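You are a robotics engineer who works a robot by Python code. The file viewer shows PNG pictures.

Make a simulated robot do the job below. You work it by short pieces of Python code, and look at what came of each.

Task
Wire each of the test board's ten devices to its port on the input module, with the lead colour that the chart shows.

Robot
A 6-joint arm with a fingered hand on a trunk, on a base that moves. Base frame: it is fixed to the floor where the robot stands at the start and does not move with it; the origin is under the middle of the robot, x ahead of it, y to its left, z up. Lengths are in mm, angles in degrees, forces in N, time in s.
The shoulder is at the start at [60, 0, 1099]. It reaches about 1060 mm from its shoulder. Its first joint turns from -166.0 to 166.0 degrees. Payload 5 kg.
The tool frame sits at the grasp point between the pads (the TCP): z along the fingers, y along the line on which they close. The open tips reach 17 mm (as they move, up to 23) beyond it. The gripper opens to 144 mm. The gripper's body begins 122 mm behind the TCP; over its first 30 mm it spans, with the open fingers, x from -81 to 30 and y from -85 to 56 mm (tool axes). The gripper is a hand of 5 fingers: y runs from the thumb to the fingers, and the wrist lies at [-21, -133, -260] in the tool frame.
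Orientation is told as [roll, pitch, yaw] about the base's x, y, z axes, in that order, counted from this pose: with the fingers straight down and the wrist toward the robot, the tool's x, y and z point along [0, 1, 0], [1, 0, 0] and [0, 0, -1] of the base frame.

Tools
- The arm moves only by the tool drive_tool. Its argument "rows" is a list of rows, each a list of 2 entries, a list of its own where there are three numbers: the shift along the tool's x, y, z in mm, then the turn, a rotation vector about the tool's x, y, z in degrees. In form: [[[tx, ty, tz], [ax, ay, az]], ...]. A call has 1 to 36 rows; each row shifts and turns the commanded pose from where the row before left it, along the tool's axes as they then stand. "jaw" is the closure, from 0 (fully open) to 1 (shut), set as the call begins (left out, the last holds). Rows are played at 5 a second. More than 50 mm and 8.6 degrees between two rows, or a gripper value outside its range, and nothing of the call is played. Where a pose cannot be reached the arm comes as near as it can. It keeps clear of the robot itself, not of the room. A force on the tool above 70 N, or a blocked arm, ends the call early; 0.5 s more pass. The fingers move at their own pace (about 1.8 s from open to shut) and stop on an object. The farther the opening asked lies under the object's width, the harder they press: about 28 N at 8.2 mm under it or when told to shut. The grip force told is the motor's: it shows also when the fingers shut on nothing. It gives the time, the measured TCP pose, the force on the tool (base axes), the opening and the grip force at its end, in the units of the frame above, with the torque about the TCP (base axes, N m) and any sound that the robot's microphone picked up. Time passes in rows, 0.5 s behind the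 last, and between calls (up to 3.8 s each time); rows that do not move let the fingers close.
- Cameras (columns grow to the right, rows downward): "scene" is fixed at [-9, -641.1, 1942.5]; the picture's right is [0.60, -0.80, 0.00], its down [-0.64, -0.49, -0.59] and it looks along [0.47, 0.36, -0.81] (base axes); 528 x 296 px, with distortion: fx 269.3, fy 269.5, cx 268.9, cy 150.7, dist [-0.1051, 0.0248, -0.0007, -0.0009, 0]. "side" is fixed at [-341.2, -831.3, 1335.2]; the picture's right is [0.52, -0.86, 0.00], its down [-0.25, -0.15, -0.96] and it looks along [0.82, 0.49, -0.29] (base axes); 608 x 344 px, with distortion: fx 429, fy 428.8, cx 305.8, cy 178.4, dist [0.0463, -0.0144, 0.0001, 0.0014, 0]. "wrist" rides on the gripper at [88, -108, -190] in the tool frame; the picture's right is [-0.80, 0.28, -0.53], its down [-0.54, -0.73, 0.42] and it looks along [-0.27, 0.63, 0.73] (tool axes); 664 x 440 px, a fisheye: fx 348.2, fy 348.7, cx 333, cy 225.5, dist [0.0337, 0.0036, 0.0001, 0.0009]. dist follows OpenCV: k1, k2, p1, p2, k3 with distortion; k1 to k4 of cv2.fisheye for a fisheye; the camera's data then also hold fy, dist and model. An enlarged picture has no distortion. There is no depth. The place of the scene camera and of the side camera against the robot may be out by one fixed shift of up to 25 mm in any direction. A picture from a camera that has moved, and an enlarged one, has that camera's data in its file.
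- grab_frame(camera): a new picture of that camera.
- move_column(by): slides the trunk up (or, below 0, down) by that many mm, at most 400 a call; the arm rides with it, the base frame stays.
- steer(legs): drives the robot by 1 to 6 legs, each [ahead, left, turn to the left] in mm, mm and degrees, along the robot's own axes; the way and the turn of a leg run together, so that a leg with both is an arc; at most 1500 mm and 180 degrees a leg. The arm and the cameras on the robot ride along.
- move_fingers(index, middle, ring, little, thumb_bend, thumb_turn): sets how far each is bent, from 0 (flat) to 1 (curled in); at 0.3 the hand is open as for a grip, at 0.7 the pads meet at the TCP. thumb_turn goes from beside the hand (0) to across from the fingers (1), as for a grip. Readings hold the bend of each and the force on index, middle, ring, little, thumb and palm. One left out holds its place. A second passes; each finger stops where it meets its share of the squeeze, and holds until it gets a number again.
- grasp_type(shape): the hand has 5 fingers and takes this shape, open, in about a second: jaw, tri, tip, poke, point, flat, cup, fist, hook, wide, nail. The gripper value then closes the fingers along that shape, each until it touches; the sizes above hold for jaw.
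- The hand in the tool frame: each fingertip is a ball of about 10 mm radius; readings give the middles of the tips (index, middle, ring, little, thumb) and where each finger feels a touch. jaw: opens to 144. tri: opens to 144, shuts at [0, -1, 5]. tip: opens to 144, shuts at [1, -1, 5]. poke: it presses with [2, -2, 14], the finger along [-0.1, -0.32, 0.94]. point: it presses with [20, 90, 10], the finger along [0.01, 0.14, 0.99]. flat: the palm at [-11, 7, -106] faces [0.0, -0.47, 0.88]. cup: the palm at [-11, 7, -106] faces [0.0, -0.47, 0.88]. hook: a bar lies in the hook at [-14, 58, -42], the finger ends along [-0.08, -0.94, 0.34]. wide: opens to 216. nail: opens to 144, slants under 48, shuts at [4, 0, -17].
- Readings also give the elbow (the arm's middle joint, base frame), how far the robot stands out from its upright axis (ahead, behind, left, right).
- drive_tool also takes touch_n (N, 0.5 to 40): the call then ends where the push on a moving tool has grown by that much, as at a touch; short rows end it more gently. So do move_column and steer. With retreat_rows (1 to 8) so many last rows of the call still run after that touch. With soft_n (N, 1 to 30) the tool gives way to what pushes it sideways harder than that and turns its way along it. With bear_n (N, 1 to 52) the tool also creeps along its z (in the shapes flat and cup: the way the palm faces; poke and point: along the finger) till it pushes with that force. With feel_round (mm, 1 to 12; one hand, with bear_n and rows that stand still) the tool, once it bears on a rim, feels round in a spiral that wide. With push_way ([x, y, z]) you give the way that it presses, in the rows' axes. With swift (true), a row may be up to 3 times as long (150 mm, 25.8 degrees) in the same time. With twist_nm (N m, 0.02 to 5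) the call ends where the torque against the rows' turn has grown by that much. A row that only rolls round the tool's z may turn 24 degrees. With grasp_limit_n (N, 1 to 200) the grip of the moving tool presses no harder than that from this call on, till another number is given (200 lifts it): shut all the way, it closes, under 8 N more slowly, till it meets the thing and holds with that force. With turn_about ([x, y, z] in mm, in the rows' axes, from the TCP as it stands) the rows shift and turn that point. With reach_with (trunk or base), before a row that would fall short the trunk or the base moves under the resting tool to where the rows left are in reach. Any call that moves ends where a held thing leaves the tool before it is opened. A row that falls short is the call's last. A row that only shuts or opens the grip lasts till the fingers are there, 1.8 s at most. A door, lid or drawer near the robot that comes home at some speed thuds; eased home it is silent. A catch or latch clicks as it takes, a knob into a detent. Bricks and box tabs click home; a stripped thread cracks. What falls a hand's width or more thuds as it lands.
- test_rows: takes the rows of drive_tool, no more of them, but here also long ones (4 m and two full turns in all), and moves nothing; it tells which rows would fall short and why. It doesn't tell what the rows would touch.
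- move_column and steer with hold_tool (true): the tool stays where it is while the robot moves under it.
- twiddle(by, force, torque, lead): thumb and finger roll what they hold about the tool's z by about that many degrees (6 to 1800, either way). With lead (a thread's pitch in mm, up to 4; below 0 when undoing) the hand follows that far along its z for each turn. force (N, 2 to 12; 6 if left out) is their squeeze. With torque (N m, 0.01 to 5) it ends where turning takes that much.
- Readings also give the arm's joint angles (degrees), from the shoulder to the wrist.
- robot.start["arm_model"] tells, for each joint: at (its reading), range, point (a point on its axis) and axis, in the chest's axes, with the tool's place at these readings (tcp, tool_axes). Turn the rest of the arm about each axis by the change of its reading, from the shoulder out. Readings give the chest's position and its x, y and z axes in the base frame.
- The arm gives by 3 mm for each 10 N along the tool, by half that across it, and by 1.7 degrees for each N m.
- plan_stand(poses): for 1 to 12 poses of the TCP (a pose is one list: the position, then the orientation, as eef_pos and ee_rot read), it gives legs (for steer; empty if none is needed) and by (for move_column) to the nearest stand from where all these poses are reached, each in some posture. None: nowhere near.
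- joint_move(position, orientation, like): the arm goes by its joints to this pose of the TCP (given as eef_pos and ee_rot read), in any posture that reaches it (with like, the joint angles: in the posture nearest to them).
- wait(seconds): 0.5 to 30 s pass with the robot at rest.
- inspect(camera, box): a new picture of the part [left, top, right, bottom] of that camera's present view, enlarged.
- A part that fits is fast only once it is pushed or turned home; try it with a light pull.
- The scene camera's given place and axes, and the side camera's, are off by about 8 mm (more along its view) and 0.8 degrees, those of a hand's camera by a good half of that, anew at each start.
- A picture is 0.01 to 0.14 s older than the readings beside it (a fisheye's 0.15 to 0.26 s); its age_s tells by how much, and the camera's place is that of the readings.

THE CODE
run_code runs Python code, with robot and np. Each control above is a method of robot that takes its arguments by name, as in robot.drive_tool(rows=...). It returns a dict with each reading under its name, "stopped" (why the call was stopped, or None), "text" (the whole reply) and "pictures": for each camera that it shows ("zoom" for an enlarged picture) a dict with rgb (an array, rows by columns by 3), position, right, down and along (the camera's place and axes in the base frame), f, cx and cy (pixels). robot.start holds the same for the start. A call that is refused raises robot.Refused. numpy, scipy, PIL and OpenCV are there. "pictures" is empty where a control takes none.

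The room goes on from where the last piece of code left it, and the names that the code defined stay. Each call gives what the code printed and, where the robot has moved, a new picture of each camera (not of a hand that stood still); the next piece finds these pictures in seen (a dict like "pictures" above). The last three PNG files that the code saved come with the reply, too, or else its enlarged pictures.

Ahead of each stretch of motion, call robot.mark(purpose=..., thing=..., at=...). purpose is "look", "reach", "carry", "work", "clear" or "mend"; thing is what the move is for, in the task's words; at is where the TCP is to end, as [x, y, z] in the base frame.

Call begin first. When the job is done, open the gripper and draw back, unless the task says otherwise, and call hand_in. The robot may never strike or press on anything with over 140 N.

Request:
begin()

```text
The code runs in /workdir/runs/start0.
time_s: 0.0
eef_pos: [315.8, 228.3, 1293.7]
ee_rot: [-0.1, 0.0, -0.1]
force: [-0.2, -0.4, 0.8]
moment: [-0.03, -0.03, 0.0]
width: 143.8
grip_force: 0.1
shape: jaw
bend: [0.3, 0.3, 0.3, 0.3, 0.3, 0.97]
finger forces: [0.1, 0.1, 0.0, 0.0, 0.1, 0.0]
fingertips: [[8.4, 81.4, 4.5], [-16.1, 82.4, 6.5], [-38.4, 83.3, 0.2], [-61.3, 80.1, -26.7], [-0.2, -82.9, 2.8]]
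joint angles: [-59.3, -31.5, 0.0, 108.3, -62.3, 100.2, 26.5]
elbow: [-16.9, -131.2, 1419.6]
trunk travel left (down, up): [-508.0, 82.0]
robot x, y, heading: [0.6, -0.4, -0.1]
stands out: [423.0, 319.0, 333.0, 319.0]
chest position: [-0.2, 2.0, 1098.7]
chest axes: [[1.0, 0.0, 0.0001], [0.0, 1.0, -0.0006], [-0.0001, 0.0006, 1.0]]
at 0 s; pictures: scene, wrist, side
```

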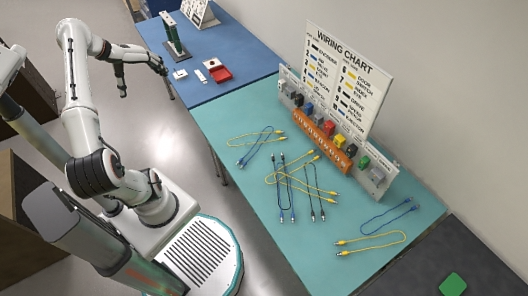

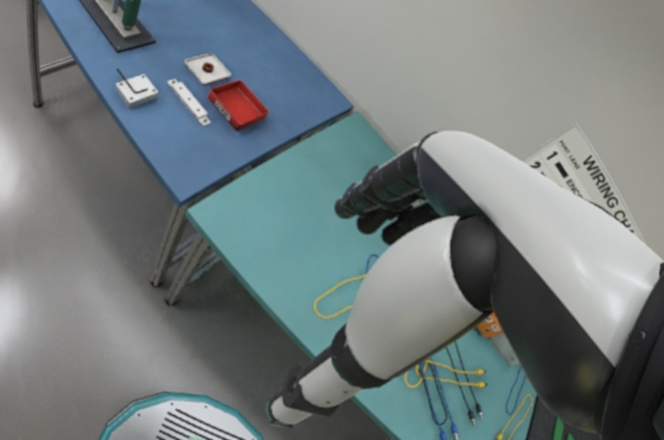

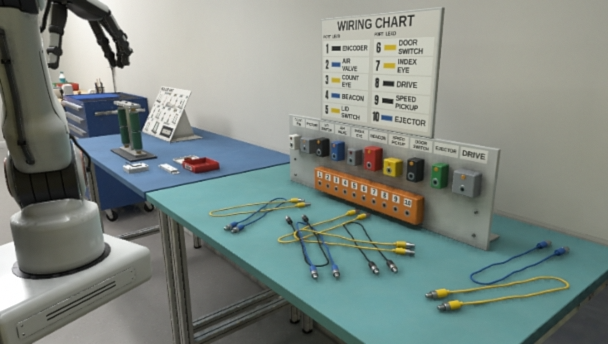

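```python
import numpy as np, cv2
from PIL import Image
print(robot.start.keys())
print(robot.start['arm_model'])
def save(p,name): Image.fromarray(p['rgb']).save(name)
def insp(cam,box,name):
    r=robot.inspect(camera=cam,box=box)
    p=r['pictures']['zoom']; save(p,name); print(name,p['rgb'].shape,{k:v for k,v in p.items() if k!='rgb'}); return p
z1=insp('side',[310,0,460,145],'a.png')
z2=insp('side',[280,105,400,225],'b.png')
z3=insp('side',[385,130,505,250],'c.png')
```

```text
dict_keys(['stopped', 'text', 'time_s', 'eef_pos', 'ee_rot', 'force', 'moment', 'width', 'grip_force', 'shape', 'bend', 'finger forces', 'fingertips', 'joint angles', 'elbow', 'trunk travel left (down, up)', 'robot x, y, heading', 'stands out', 'chest position', 'chest axes', 'pictures', 'arm_model'])
{'at': [-59.27, -31.52, 0.0, 108.34, -62.28, 100.2, 26.54], 'range': [[-164.0, 164.0], [-84.0, 118.0], [0.0, 0.0], [2.0, 147.0], [-164.0, 164.0], [-164.0, 164.0], [-172.0, 172.0]], 'point': [[60.1, -0.6, -171.4], [60.2, -0.7, 0.2], [31.8, -48.4, 90.7], [-17.3, -131.2, 322.2], [43.5, -29.0, 390.3], [182.3, 204.4, 454.0], [224.4, 204.5, 398.1]], 'axis': [[-0.0001, 0.0006, -1.0], [-0.8596, 0.511, 0.0004], [0.0, 0.0, 0.0], [-0.8596, 0.511, 0.0004], [0.4976, 0.8368, 0.2285], [-0.0082, 0.7751, -0.6318], [0.6017, 0.0006, -0.7987]], 'slides': [False, False, False, False, False, False, False], 'tcp': [315.6, 225.9, 193.8], 'tool_axes': [[-0.0001, 1.0, 0.0007], [1.0, 0.0001, -0.0001], [-0.0001, 0.0007, -1.0]]}
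a.png (346, 608, 3) {'position': array([-341.2, -831.3, 1335.2]), 'right': array([ 0.5165, -0.8563,  0.    ]), 'down': array([-0.2479, -0.1496, -0.9572]), 'along': array([ 0.8196,  0.4944, -0.2896]), 'f': 1029.8, 'cx': 115.3, 'cy': 425.2, 'age_s': 0.098}
b.png (346, 608, 3) {'position': array([-341.2, -831.3, 1335.2]), 'right': array([ 0.5165, -0.8563,  0.    ]), 'down': array([-0.2479, -0.1496, -0.9572]), 'along': array([ 0.8196,  0.4944, -0.2896]), 'f': 1237.0, 'cx': 205.7, 'cy': 211.3, 'age_s': 0.098}
c.png (346, 608, 3) {'position': array([-341.2, -831.3, 1335.2]), 'right': array([ 0.5165, -0.8563,  0.    ]), 'down': array([-0.2479, -0.1496, -0.9572]), 'along': array([ 0.8196,  0.4944, -0.2896]), 'f': 1238.7, 'cx': -94.5, 'cy': 139.3, 'age_s': 0.098}
at 0 s; pictures: a.png, b.png, c.png
```

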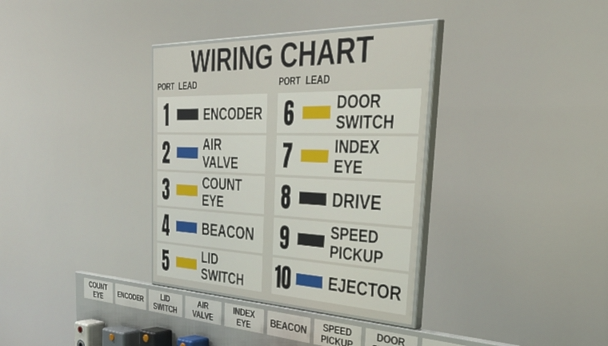

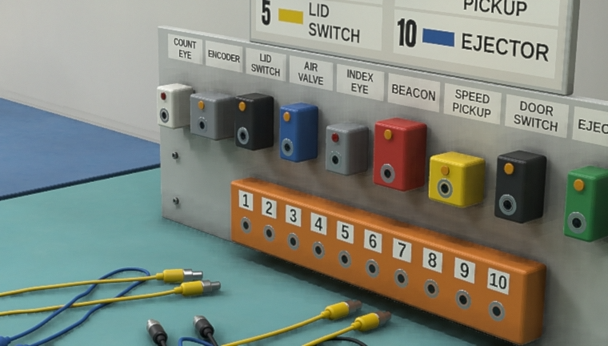

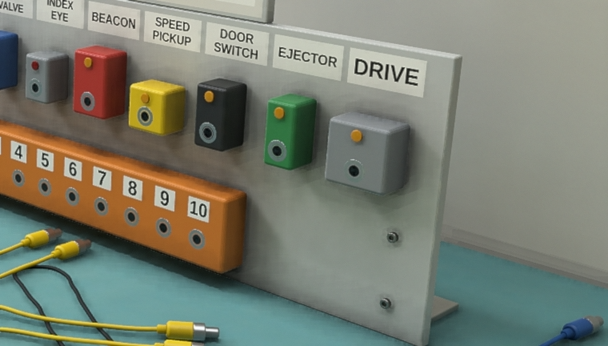

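```python
z4=insp('side',[195,185,325,245],'a.png')
z5=insp('side',[270,200,425,290],'b.png')
z6=insp('side',[415,230,585,320],'c.png')
```

```text
a.png (346, 608, 3) {'position': array([-341.2, -831.3, 1335.2]), 'right': array([ 0.5165, -0.8563,  0.    ]), 'down': array([-0.2479, -0.1496, -0.9572]), 'along': array([ 0.8196,  0.4944, -0.2896]), 'f': 2008.8, 'cx': 517.8, 'cy': 1.5, 'age_s': 0.098}
b.png (346, 608, 3) {'position': array([-341.2, -831.3, 1335.2]), 'right': array([ 0.5165, -0.8563,  0.    ]), 'down': array([-0.2479, -0.1496, -0.9572]), 'along': array([ 0.8196,  0.4944, -0.2896]), 'f': 1652.3, 'cx': 144.5, 'cy': -83.1, 'age_s': 0.098}
c.png (346, 608, 3) {'position': array([-341.2, -831.3, 1335.2]), 'right': array([ 0.5165, -0.8563,  0.    ]), 'down': array([-0.2479, -0.1496, -0.9572]), 'along': array([ 0.8196,  0.4944, -0.2896]), 'f': 1575.2, 'cx': -397.5, 'cy': -178.3, 'age_s': 0.098}
at 0 s; pictures: a.png, b.png, c.png
```

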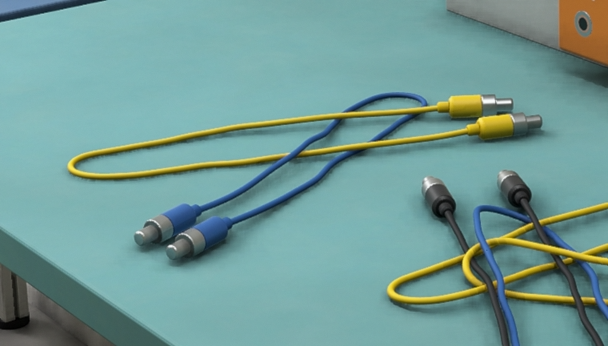

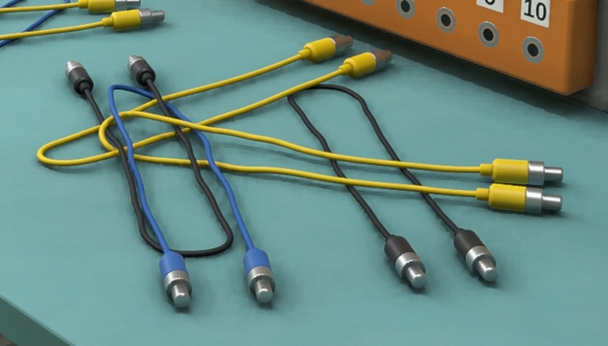

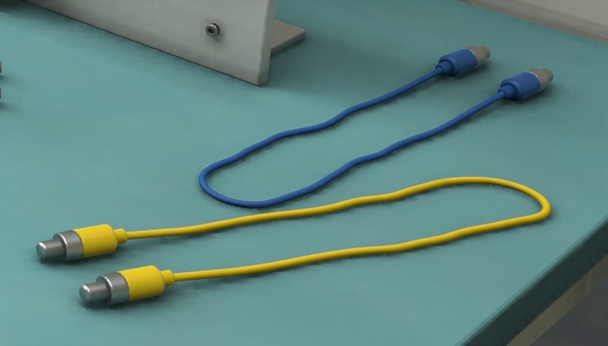

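```python
z7=insp('scene',[215,115,325,177],'a.png')
z8=insp('scene',[235,145,375,228],'b.png')
z9=insp('scene',[320,190,440,262],'c.png')
```

```text
a.png (296, 528, 3) {'position': array([  -9. , -641.1, 1942.5]), 'right': array([ 0.6031, -0.7977,  0.    ]), 'down': array([-0.6437, -0.4867, -0.5906]), 'along': array([ 0.4711,  0.3562, -0.807 ]), 'f': 1280.2, 'cx': 258.4, 'cy': 170.5, 'age_s': 0.065}
b.png (296, 528, 3) {'position': array([  -9. , -641.1, 1942.5]), 'right': array([ 0.6031, -0.7977,  0.    ]), 'down': array([-0.6437, -0.4867, -0.5906]), 'along': array([ 0.4711,  0.3562, -0.807 ]), 'f': 936.7, 'cx': 133.8, 'cy': 20.0, 'age_s': 0.065}
c.png (296, 528, 3) {'position': array([  -9. , -641.1, 1942.5]), 'right': array([ 0.6031, -0.7977,  0.    ]), 'down': array([-0.6437, -0.4867, -0.5906]), 'along': array([ 0.4711,  0.3562, -0.807 ]), 'f': 1010.8, 'cx': -174.5, 'cy': -148.5, 'age_s': 0.065}
at 0 s; pictures: a.png, b.png, c.png
```

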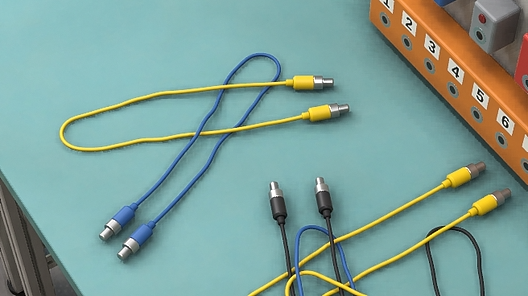

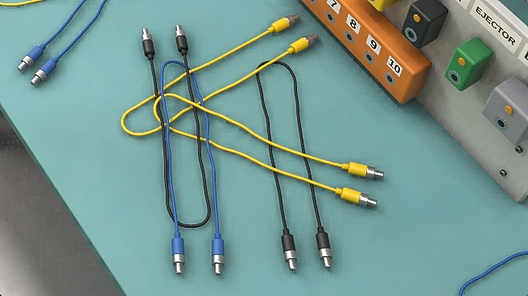

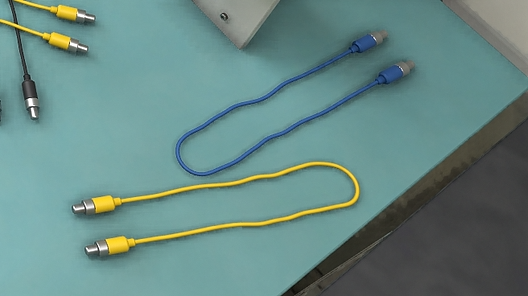

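```python
z10=insp('scene',[180,60,340,150],'a.png')
z11=insp('scene',[340,130,528,296],'b.png')
z12=insp('side',[130,130,330,243],'c.png')
```

```text
a.png (296, 528, 3) {'position': array([  -9. , -641.1, 1942.5]), 'right': array([ 0.6031, -0.7977,  0.    ]), 'down': array([-0.6437, -0.4867, -0.5906]), 'along': array([ 0.4711,  0.3562, -0.807 ]), 'f': 867.6, 'cx': 293.4, 'cy': 298.2, 'age_s': 0.065}
b.png (296, 528, 3) {'position': array([  -9. , -641.1, 1942.5]), 'right': array([ 0.6031, -0.7977,  0.    ]), 'down': array([-0.6437, -0.4867, -0.5906]), 'along': array([ 0.4711,  0.3562, -0.807 ]), 'f': 431.0, 'cx': 46.3, 'cy': 35.9, 'age_s': 0.065}
c.png (346, 608, 3) {'position': array([-341.2, -831.3, 1335.2]), 'right': array([ 0.5165, -0.8563,  0.    ]), 'down': array([-0.2479, -0.1496, -0.9572]), 'along': array([ 0.8196,  0.4944, -0.2896]), 'f': 1310.6, 'cx': 534.0, 'cy': 148.0, 'age_s': 0.098}
at 0 s; pictures: a.png, b.png, c.png
```

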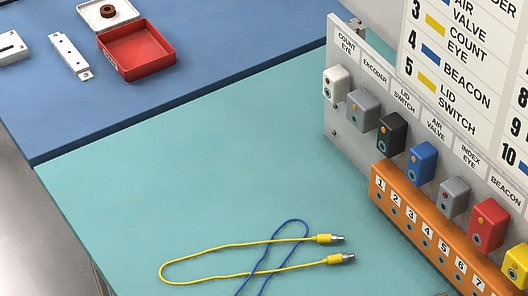

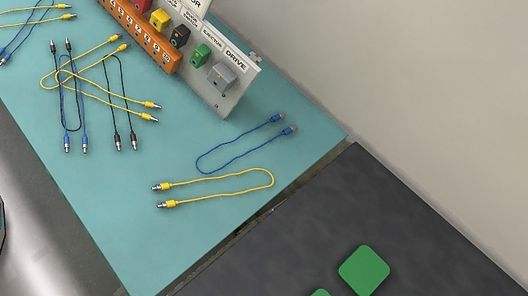

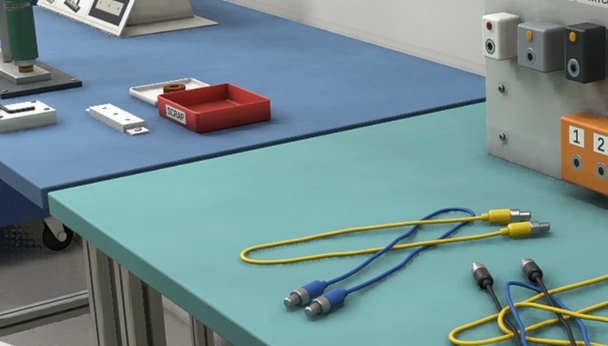

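```python
z=insp('scene',[375,145,425,185],'a.png')
z=insp('scene',[270,50,320,90],'b.png')
z=insp('side',[320,35,440,130],'c.png')
```

```text
a.png (296, 528, 3) {'position': array([  -9. , -641.1, 1942.5]), 'right': array([ 0.6031, -0.7977,  0.    ]), 'down': array([-0.6437, -0.4867, -0.5906]), 'along': array([ 0.4711,  0.3562, -0.807 ]), 'f': 1918.9, 'cx': -699.2, 'cy': 41.8, 'age_s': 0.065}
b.png (296, 528, 3) {'position': array([  -9. , -641.1, 1942.5]), 'right': array([ 0.6031, -0.7977,  0.    ]), 'down': array([-0.6437, -0.4867, -0.5906]), 'along': array([ 0.4711,  0.3562, -0.807 ]), 'f': 1918.9, 'cx': 74.3, 'cy': 730.2, 'age_s': 0.065}
c.png (346, 608, 3) {'position': array([-341.2, -831.3, 1335.2]), 'right': array([ 0.5165, -0.8563,  0.    ]), 'down': array([-0.2479, -0.1496, -0.9572]), 'along': array([ 0.8196,  0.4944, -0.2896]), 'f': 1567.3, 'cx': 34.6, 'cy': 521.3, 'age_s': 0.098}
at 0 s; pictures: a.png, b.png, c.png
```

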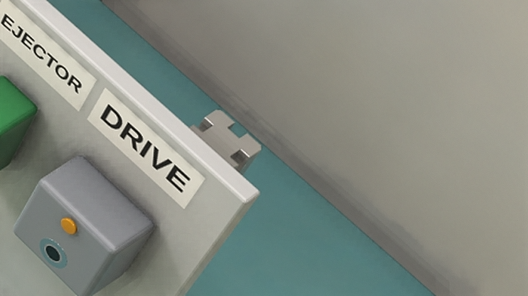

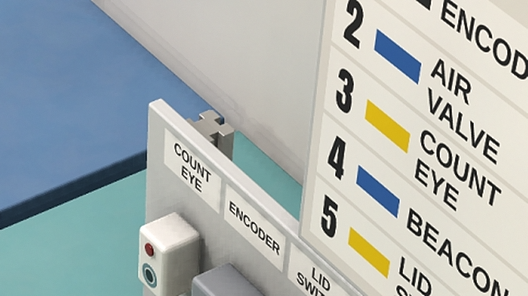

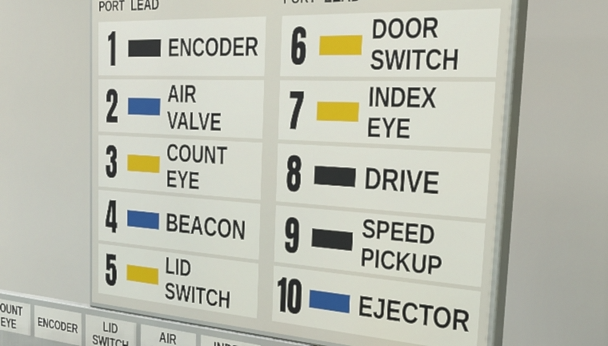

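```python
def ray(p,u,v):
    f=p['f']; 
    if 'dist' in p and p.get('dist') is not None:
        K=np.array([[f,0,p['cx']],[0,p.get('fy',f),p['cy']],[0,0,1.]])
        pt=np.array([[[u,v]]],float)
        if 'fish' in str(p.get('model')): x,y=cv2.fisheye.undistortPoints(pt,K,np.array(p['dist'],float))[0,0]
        else: x,y=cv2.undistortPoints(pt,K,np.array(p['dist'],float))[0,0]
    else: x,y=(u-p['cx'])/f,(v-p['cy'])/f
    d=np.array(p['along'])+x*np.array(p['right'])+y*np.array(p['down'])
    return np.array(p['position'],float),d/np.linalg.norm(d)
def tri(*obs):
    A=np.zeros((3,3));b=np.zeros(3);rs=[]
    for p,u,v in obs:
        o,d=ray(p,u,v);M=np.eye(3)-np.outer(d,d);A+=M;b+=M@o;rs.append((o,M))
    X=np.linalg.solve(A,b)
    return X,[round(float(np.linalg.norm(M@(X-o))),1) for o,M in rs]
def onz(p,u,v,z):
    o,d=ray(p,u,v);return o+d*(z-o[2])/d[2]
def proj(p,X):
    X=np.atleast_2d(np.array(X,float))-np.array(p['position'])
    c=np.stack([X@p['right'],X@p['down'],X@p['along']],1)
    f=p['f']
    if p.get('dist') is not None:
        K=np.array([[f,0,p['cx']],[0,p.get('fy',f),p['cy']],[0,0,1.]])
        if 'fish' in str(p.get('model')): return cv2.fisheye.projectPoints(c[None],np.zeros(3),np.zeros(3),K,np.array(p['dist'],float))[0][0]
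        return cv2.projectPoints(c,np.zeros(3),np.zeros(3),K,np.array(p['dist'],float))[0][:,0]
    return np.stack([p['cx']+f*c[:,0]/c[:,2],p['cy']+f*c[:,1]/c[:,2]],1)
np.set_printoptions(precision=1,suppress=True,linewidth=160)
P0=robot.start['pictures']
for k in P0: print(k,{a:b for a,b in P0[k].items() if a!='rgb'})
print('corner L near',tri((z10,33,168),(z12,49,193)))
print('blueL plug tips',tri((z7,104,236),(z4,141,238)),tri((z7,122,256),(z4,174,252)))
print('yelR',tri((z9,75,209),(z6,42,250)),tri((z9,88,250),(z6,86,294)))
print('port1',tri((z7,385,19),(z2,246,225)))
print('port10',tri((z8,389,78),(z2,497,311)))
print('drive',tri((z8,501,123),(z3,354,171)))
print('count',tri((z10,327,93),(z2,164,116)))
for k in ['scene','side']:
    p=P0[k];h,w=p['rgb'].shape[:2]
    print(k,[onz(p,u,h-1,800) for u in np.linspace(0,w-1,7)])
```

```text
scene {'position': array([  -9. , -641.1, 1942.5]), 'right': array([ 0.6, -0.8,  0. ]), 'down': array([-0.6, -0.5, -0.6]), 'along': array([ 0.5,  0.4, -0.8]), 'f': 269.3, 'cx': 268.9, 'cy': 150.7, 'fy': 269.5, 'dist': array([-0.1,  0. , -0. , -0. ,  0. ]), 'model': 'radial', 'age_s': 0.065}
wrist {'position': array([ 205.7,  314.8, 1481.3]), 'right': array([ 0.3, -0.8,  0.5]), 'down': array([-0.7, -0.5, -0.4]), 'along': array([ 0.6, -0.3, -0.7]), 'f': 348.2, 'cx': 333.0, 'cy': 225.5, 'fy': 348.7, 'dist': array([0., 0., 0., 0.]), 'model': 'fisheye', 'age_s': 0.181}
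side {'position': array([-341.2, -831.3, 1335.2]), 'right': array([ 0.5, -0.9,  0. ]), 'down': array([-0.2, -0.1, -1. ]), 'along': array([ 0.8,  0.5, -0.3]), 'f': 429.0, 'cx': 305.8, 'cy': 178.4, 'fy': 428.8, 'dist': array([ 0., -0.,  0.,  0.,  0.]), 'model': 'radial', 'age_s': 0.098}
corner L near (array([576.9, 366.8, 857.2]), [2.7, 2.7])
blueL plug tips (array([459.3, -94.4, 870.6]), [0.8, 0.8]) (array([ 451.9, -125. ,  871.7]), [1.1, 1.1])
yelR (array([ 401.1, -654. ,  880. ]), [0.6, 0.6]) (array([ 373. , -684.3,  879.8]), [0.6, 0.6])
port1 (array([ 841.8, -171.6,  909.2]), [0.0, 0.0])
port10 (array([ 717.3, -508.6,  913.8]), [0.1, 0.1])
drive (array([ 664.6, -650.8, 1019.6]), [1.0, 1.0])
count (array([ 894.5,  -26.2, 1010.4]), [0.4, 0.4])
scene [array([-584.7,  296.2,  800. ]), array([-344.,    8.,  800.]), array([-116. , -267.4,  800. ]), array([  95. , -536.7,  800. ]), array([ 296.8, -812.4,  800. ]), array([  499.4, -1106.3,   800. ]), array([  711.3, -1419.3,   800. ])]
side [array([-39.8,  23.1, 800. ]), array([  54.8, -140.9,  800. ]), array([ 151. , -305.5,  800. ]), array([ 249.2, -469.9,  800. ]), array([ 349.1, -633. ,  800. ]), array([ 450. , -794.1,  800. ]), array([ 550.8, -953.2,  800. ])]
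at 0 s; pictures: none, as the robot has not moved
```

```python
def topview(p,z,x0,x1,y0,y1,s):
    xs=np.arange(x1,x0,-s);ys=np.arange(y1,y0,-s)
    X,Y=np.meshgrid(xs,ys,indexing='ij')
    pts=np.stack([X.ravel(),Y.ravel(),np.full(X.size,z)],1)
    uv=proj(p,pts).reshape(X.shape+(2,)).astype(np.float32)
    dep=((pts-p['position'])@p['along']).reshape(X.shape)
    uv[dep<50]=-100
    return cv2.remap(p['rgb'],uv[...,0],uv[...,1],cv2.INTER_CUBIC)
Image.fromarray(topview(P0['scene'],865,-100,1400,-1400,500,2)).save('a.png')
Image.fromarray(topview(P0['side'],865,-100,1400,-1400,500,2)).save('b.png')
r=robot.inspect(camera='wrist',box=[380,290,600,440]);save(r['pictures']['zoom'],'c.png');zw=r['pictures']['zoom']
```

```text
at 0 s; pictures: a.png, b.png, c.png
```

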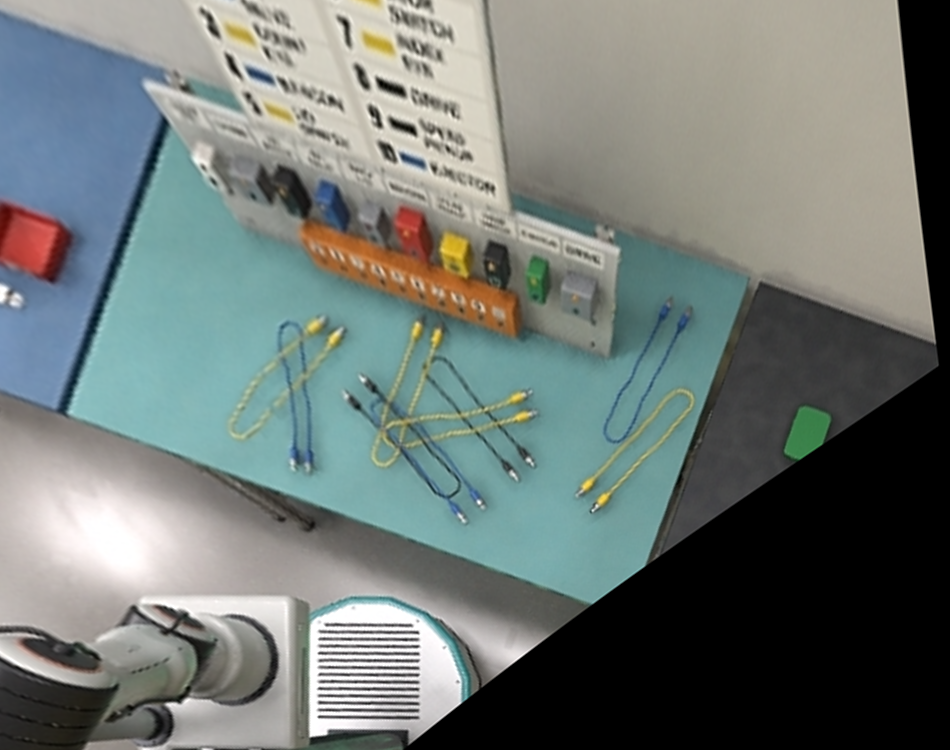

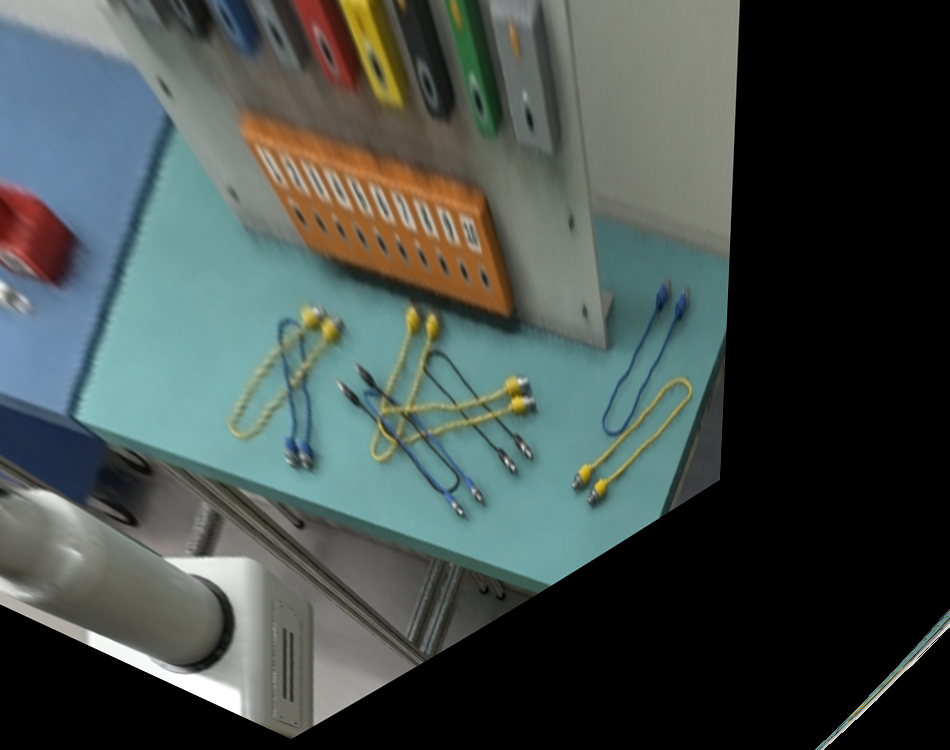

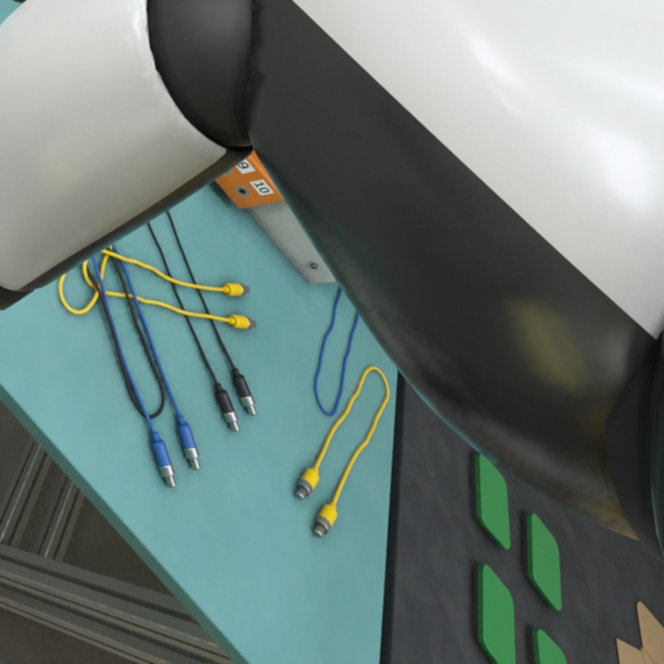

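```python
z=insp('scene',[120,0,280,110],'a.png')
z=insp('side',[30,60,260,200],'b.png')
z=insp('side',[100,200,360,344],'c.png')
```

```text
a.png (296, 528, 3) {'position': array([  -9. , -641.1, 1942.5]), 'right': array([ 0.6, -0.8,  0. ]), 'down': array([-0.6, -0.5, -0.6]), 'along': array([ 0.5,  0.4, -0.8]), 'f': 669.2, 'cx': 446.0, 'cy': 397.4, 'age_s': 0.065}
b.png (346, 608, 3) {'position': array([-341.2, -831.3, 1335.2]), 'right': array([ 0.5, -0.9,  0. ]), 'down': array([-0.2, -0.1, -1. ]), 'along': array([ 0.8,  0.5, -0.3]), 'f': 1061.5, 'cx': 697.0, 'cy': 292.0, 'age_s': 0.098}
c.png (346, 608, 3) {'position': array([-341.2, -831.3, 1335.2]), 'right': array([ 0.5, -0.9,  0. ]), 'down': array([-0.2, -0.1, -1. ]), 'along': array([ 0.8,  0.5, -0.3]), 'f': 1009.5, 'cx': 480.5, 'cy': -45.9, 'age_s': 0.098}
at 0 s; pictures: a.png, b.png, c.png
```

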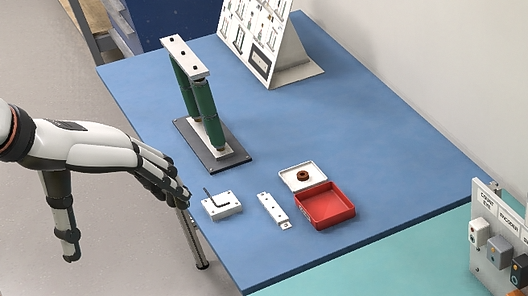

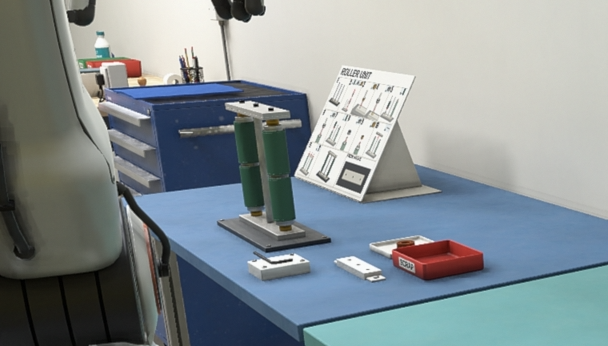

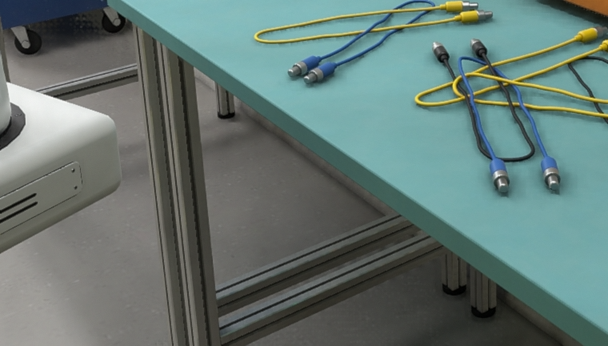

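```python
z13=insp('side',[272,205,372,262],'a.png')
z14=insp('scene',[255,148,343,198],'b.png')
z15=insp('side',[295,235,420,290],'c.png')
for n in 'abc':
    im=Image.open(n+'.png');im.resize((im.width*2,im.height*2),Image.LANCZOS).save(n+'.png')
```

```text
a.png (346, 608, 3) {'position': array([-341.2, -831.3, 1335.2]), 'right': array([ 0.5, -0.9,  0. ]), 'down': array([-0.2, -0.1, -1. ]), 'along': array([ 0.8,  0.5, -0.3]), 'f': 2606.8, 'cx': 205.8, 'cy': -161.6, 'age_s': 0.098}
b.png (296, 528, 3) {'position': array([  -9. , -641.1, 1942.5]), 'right': array([ 0.6, -0.8,  0. ]), 'down': array([-0.6, -0.5, -0.6]), 'along': array([ 0.5,  0.4, -0.8]), 'f': 1577.6, 'cx': 84.9, 'cy': 15.5, 'age_s': 0.065}
c.png (346, 608, 3) {'position': array([-341.2, -831.3, 1335.2]), 'right': array([ 0.5, -0.9,  0. ]), 'down': array([-0.2, -0.1, -1. ]), 'along': array([ 0.8,  0.5, -0.3]), 'f': 2096.7, 'cx': 52.8, 'cy': -237.0, 'age_s': 0.098}
at 0 s; pictures: a.png, b.png, c.png
```

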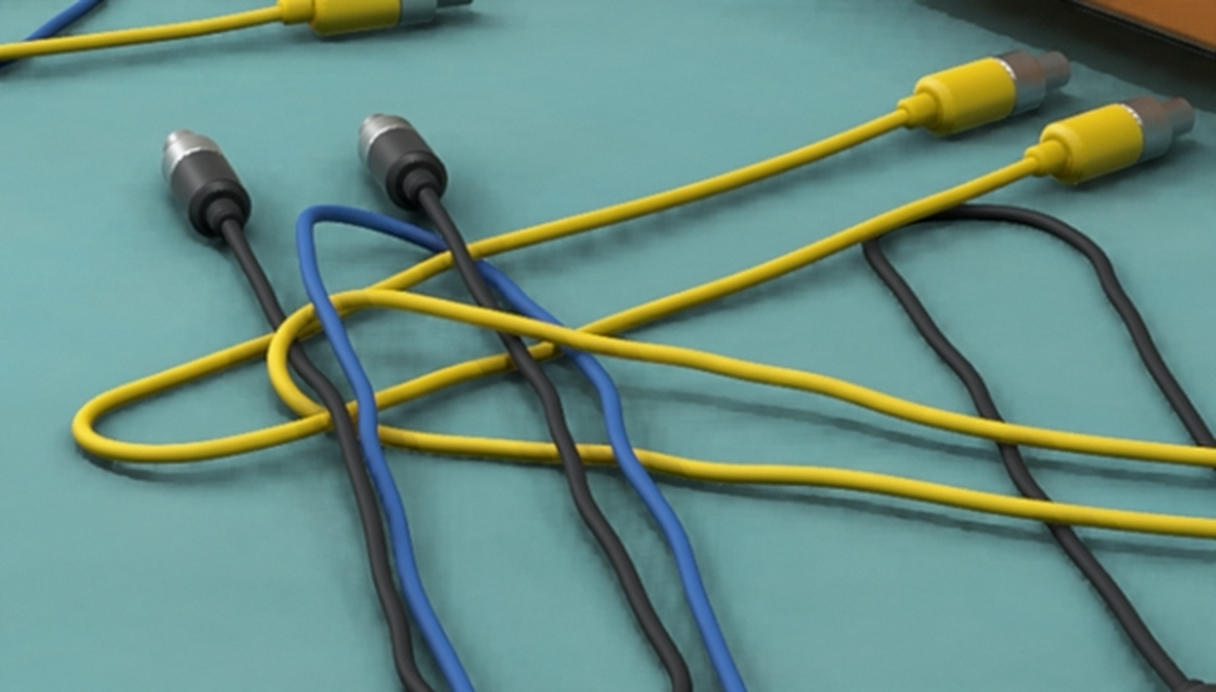

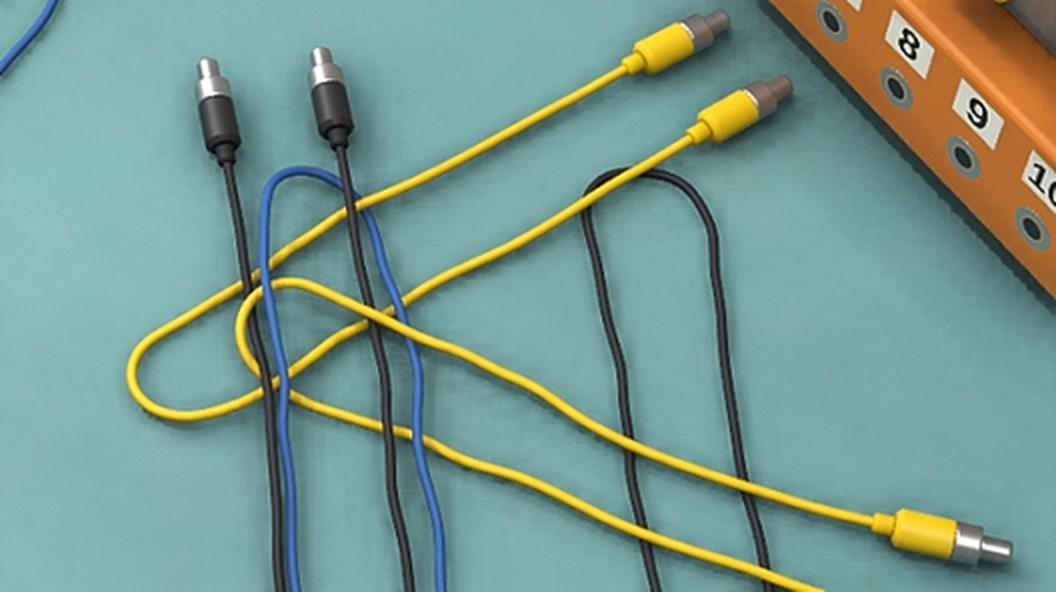

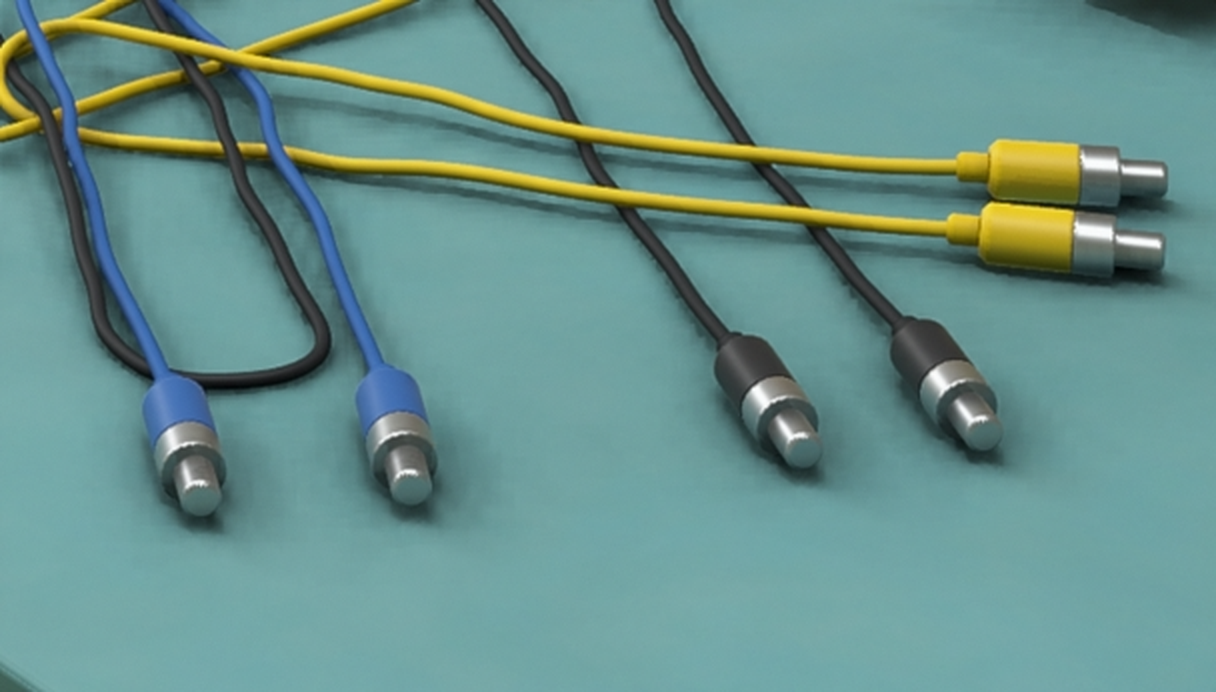

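```python
CAM={k:dict(P0[k]) for k in ['scene','side']}
def zoom(cam,X,zf=6,base=None):
    p=base if base is not None else CAM[cam]
    h,w=p['rgb'].shape[:2]
    u,v=proj(p,X)[0]
    bw,bh=w/zf,h/zf
    if cam=='wrist': bw=bh=w/zf
    l=min(max(u-bw/2,0),w-bw);t=min(max(v-bh/2,0),h-bh)
    r=robot.inspect(camera=cam,box=[int(l),int(t),int(l+bw),int(t+bh)])
    return r['pictures']['zoom']
def hole(p,u,v,rad=9):
    g=p['rgb'].astype(float).max(2)
    g=cv2.GaussianBlur(g,(0,0),0.8)
    u0,v0=int(round(u)),int(round(v))
    H,W=g.shape
    if not(rad<u0<W-rad-1 and rad<v0<H-rad-1): return None
    sub=cv2.GaussianBlur(g,(0,0),2.0)[v0-rad:v0+rad+1,u0-rad:u0+rad+1]
    j,i=np.unravel_index(sub.argmin(),sub.shape);u0+=i-rad;v0+=j-rad
    lo=g[v0,u0]
    R=rad+4
    sub=g[max(v0-R,0):v0+R+1,max(u0-R,0):u0+R+1]
    thr=lo+0.5*(np.percentile(sub,70)-lo)
    m=(g<thr).astype(np.uint8)
    n,lab=cv2.connectedComponents(m,connectivity=4)
    ys,xs=np.nonzero(lab==lab[v0,u0])
    return xs.mean(),ys.mean(),len(xs)
p1=np.array([841.8,-171.6,909.2]);p10=np.array([717.3,-508.6,913.8])
tiles={}
ims=[]
for cam in ['side','scene']:
    row=[]
    for X in [[890,-90,990],[840,-230,965],[770,-400,965],[700,-580,985]]:
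        z=zoom(cam,X,5 if cam=='side' else 6);tiles.setdefault(cam,[]).append(z);row.append(z['rgb'])
    Image.fromarray(np.vstack([np.hstack(row[:2]),np.hstack(row[2:])])).save('a.png' if cam=='side' else 'b.png')
print([ (t['f'],t['cx'],t['cy']) for t in tiles['side']+tiles['scene']])
print(repr(tiles['side'][0]['right'].tolist()))
```

```text
[(2158.3, 305.6, 300.4), (2142.2, 158.6, 219.7), (2149.5, -51.0, 149.5), (2151.0, -333.7, 97.2), (1592.0, 148.9, 477.8), (1569.1, 50.0, 352.8), (1582.8, -89.1, 202.7), (1546.5, -259.9, 39.4)]
[0.5165, -0.8563, 0.0]
at 0 s; pictures: a.png, b.png
```

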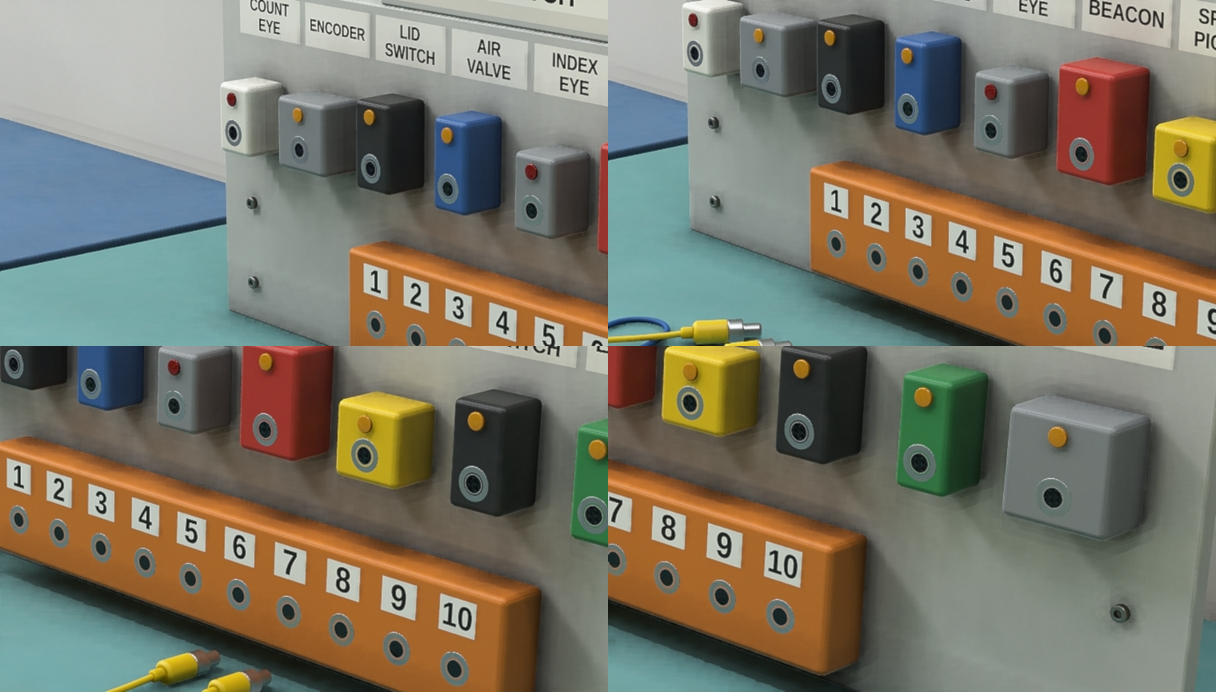

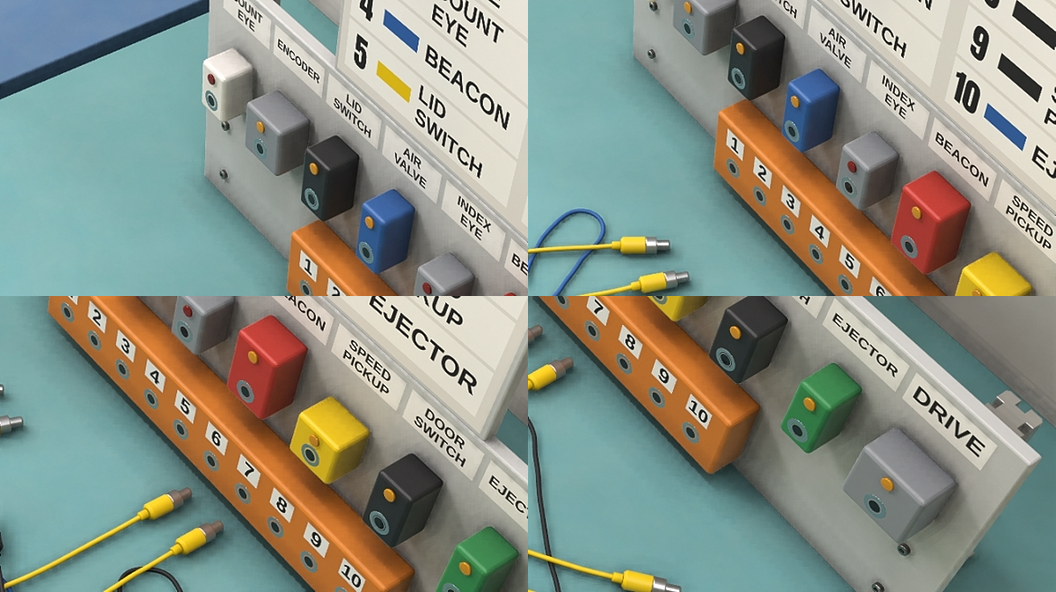

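```python
def tl(cam,u,v):
    W,H=(608,346) if cam=='side' else (528,296)
    i=int(u>=W)+2*int(v>=H)
    return tiles[cam][i],u%W,v%H
gs={'D1':((233,132),(210,98)),'D2':((298,149),(260,145)),'D3':((370,169),(311,198)),'D4':((447,188),(366,251)),'D5':((990,130),(849,184)),
'D6':((1081,154),(908,245)),'D7':((364,455),(310,455)),'D8':((473,484),(379,523)),'D9':((919,463),(799,430)),'D10':((1052,497),(875,505)),
'P1':((836,243),(733,168)),'P2':((876,257),(759,196)),'P3':((918,271),(787,224)),'P4':((145,562),(151,398)),'P5':((190,578),(180,428)),'P6':((238,594),(211,461)),'P7':((288,611),(243,493)),'P8':((341,629),(275,526)),'P9':((721,596),(656,396)),'P10':((780,616),(690,432))}
OBS={}  # name -> list of (cam, picture-meta, u, v)
def meta(p): return {k:v for k,v in p.items() if k!='rgb'}
S0={}
for k,(a,b) in gs.items():
    o=[]
    for cam,g in (('side',a),('scene',b)):
        p,u,v=tl(cam,*g);h=hole(p,u,v,3 if cam=='scene' else 4)
        o.append((p,h[0],h[1]));OBS.setdefault(k,[]).append((cam,meta(p),h[0],h[1]))
        print('   ',cam,np.round([h[0]-u,h[1]-v],1),h[2],end='')
    S0[k],e=tri(*o);print(k,S0[k],e)
Pp=np.array([S0['P%d'%i] for i in range(1,11)])
d=np.linalg.svd(Pp-Pp.mean(0))[2][0];print(np.round(d,4).tolist(),np.degrees(np.arctan2(d[0],d[1])))
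```

```text
side [-0.6  0.5] 74    scene [0.5 2.5] 46D1 [ 894.   -26.4 1011.7] [0.2, 0.2]
    side [0.6 0.9] 81    scene [-0.5  3.2] 41D2 [ 868.9  -95.7 1012.3] [0.1, 0.1]
    side [-0.  -0.6] 97    scene [0.  0.7] 49D3 [ 843.6 -165.1 1013.2] [0.0, 0.0]
    side [0.3 0.3] 106    scene [-0.4  1.5] 52D4 [ 817.6 -235.  1014.4] [0.1, 0.1]
    side [0.3 0. ] 126    scene [-0.9  3. ] 52D5 [ 791.4 -304.5 1015.5] [0.1, 0.1]
    side [-0.1 -0.1] 134    scene [0.5 1.5] 58D6 [ 765.9 -373.8 1016.3] [0.2, 0.2]
    side [-0.3  0.3] 160    scene [-0.5 -0.1] 64D7 [ 740.8 -443.1 1017.1] [0.5, 0.5]
    side [-0.2 -0.4] 170    scene [-0.1 -0.2] 71D8 [ 715.2 -512.4 1018.1] [0.8, 0.8]
    side [-0.1 -0.5] 190    scene [-2.2  0.1] 74D9 [ 689.1 -581.5 1019.4] [0.8, 0.8]
    side [ 0.2 -0.7] 147    scene [-1.1  0.9] 84D10 [ 663.1 -650.6 1021. ] [1.0, 1.0]
    side [-0.4  0.4] 90    scene [-1.  -0.2] 49P1 [ 840.3 -171.6  909.6] [0.3, 0.3]
    side [-0.3  0.1] 95    scene [ 0.1 -0.3] 50P2 [ 826.3 -209.4  910.3] [0.2, 0.2]
    side [-0.7  0.4] 107    scene [-0.2  0.4] 47P3 [ 812.5 -246.9  910.7] [0.0, 0.0]
    side [-0.9  0.4] 113    scene [-0.6  0.5] 51P4 [ 799.3 -284.2  911. ] [0.0, 0.0]
    side [-0.3  0.1] 121    scene [-0.   1.2] 49P5 [ 785.3 -321.6  911.6] [0.1, 0.1]
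    side [-0.3  0.4] 133    scene [-0.4 -0.4] 54P6 [ 771.9 -359.   912. ] [0.2, 0.2]
    side [-0.2  0.6] 140    scene [-0.8  0.3] 55P7 [ 757.9 -396.6  912.6] [0.3, 0.3]
    side [-0.5  0.6] 147    scene [-0.5  0.7] 55P8 [ 744.2 -433.9  913.1] [0.3, 0.3]
    side [0.3 0.3] 157    scene [0.3 1.4] 54P9 [ 729.6 -471.7  914.1] [0.5, 0.5]
    side [-0.6  0.2] 172    scene [-0.   0.2] 60P10 [ 715.9 -509.   914.6] [0.5, 0.5]
[-0.3456, -0.9383, 0.0135] -159.78174911742295
at 0 s; pictures: none, as the robot has not moved
```

```python
G={'YLa':(z7,(333,82),(285,83)),'YLb':(z7,(349,108),(301,116)),'BLa':(z7,(103,237),(136,205)),'BLb':(z7,(121,257),(154,223)),
'KAa':(z8,(145,28),(151,60)),'KAb':(z8,(179,24),(184,55)),'YMa':(z8,(298,16),(269,30)),'YMb':(z8,(318,37),(288,52)),
'YXa':(z8,(383,175),(343,166)),'YXb':(z8,(377,205),(336,191)),'BMa':(z8,(179,274),(177,233)),'BMb':(z8,(218,274),(218,233)),
'KBa':(z8,(293,269),(285,229)),'KBb':(z8,(328,267),(320,227)),'YRa':(z9,(72,209),(121,201)),'YRb':(z9,(85,251),(135,242)),
'BRa':(z9,(387,35),(350,49)),'BRb':(z9,(414,64),(376,81))}
def zt0(x,y): # plug-axis height in the uncorrected camera frame
    return 871+(-0.0135)*((x-455)*0.345+(y+110)*0.938)-0.006*((x-455)*0.938-(y+110)*0.345)
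PL0={}
for k,(p,t,r) in G.items():
    T=onz(p,*t,873);T=onz(p,*t,zt0(*T[:2]));Rr=onz(p,*r,T[2])
    a=T-Rr;PL0[k]=(T,a/np.linalg.norm(a))
    print(k,T,'len',np.linalg.norm(a).round(1),'heading',np.degrees(np.arctan2(a[1],a[0])).round(1))
X=(PL0['YXa'][0]+PL0['YXb'][0])/2-25*PL0['YXa'][1]
za=zoom('side',X,6);zb=zoom('scene',X,6)
def crop(p,X,half,scale):
    u,v=proj(p,X)[0];q=dict(p)
    M=np.array([[scale,0,-(u-half)*scale],[0,scale,-(v-half)*scale]])
    q['rgb']=cv2.warpAffine(p['rgb'],M,(int(2*half*scale),)*2,flags=cv2.INTER_CUBIC)
    q['f']=p['f']*scale;q['cx']=(p['cx']-(u-half))*scale;q['cy']=(p['cy']-(v-half))*scale
    if 'fy' in p: q['fy']=p['fy']*scale
    return q
ca=crop(za,X,100,4);cb=crop(zb,X,66,6);save(ca,'a.png');save(cb,'b.png')
print(ca['f'],(X-ca['position'])@ca['along'],cb['f'],(X-cb['position'])@cb['along'])
```

```text
YLa [ 763.1 -159.7  868.4] len 52.6 heading -51.4
YLb [ 743.1 -194.8  869. ] len 53.1 heading -40.9
BLa [457.3 -93.9 870.8] len 49.6 heading 178.7
BLb [ 450.  -123.8  871.2] len 50.7 heading 179.9
KAa [ 615.3 -188.8  870.2] len 54.8 heading 45.4
KAb [ 649.9 -223.   870.2] len 53.2 heading 42.9
YMa [ 763.4 -350.   870.4] len 49.8 heading -23.4
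YMb [ 748.4 -391.5  871. ] len 51.2 heading -23.2
YXa [ 610.9 -566.2  874.2] len 50.4 heading -67.4
YXb [ 569.6 -579.9  874.8] len 51.8 heading -74.3
BMa [ 350.3 -436.2  875.5] len 51.3 heading -141.8
BMb [ 377.9 -472.9  875.6] len 51.4 heading -145.9
KBa [ 436.4 -540.1  875.7] len 50.6 heading -137.6
KBb [ 463.4 -571.9  875.8] len 50.6 heading -138.9
YRa [ 400.5 -652.1  877.3] len 52.9 heading 136.0
YRb [ 371.1 -683.   877.9] len 52.9 heading 136.7
BRa [ 795.6 -845.7  875.3] len 51.2 heading -32.9
BRb [ 777.9 -882.3  875.8] len 53.7 heading -30.5
10317.6 1028.0972286573995 9391.2 1172.1432312066681
at 0 s; pictures: a.png, b.png
```

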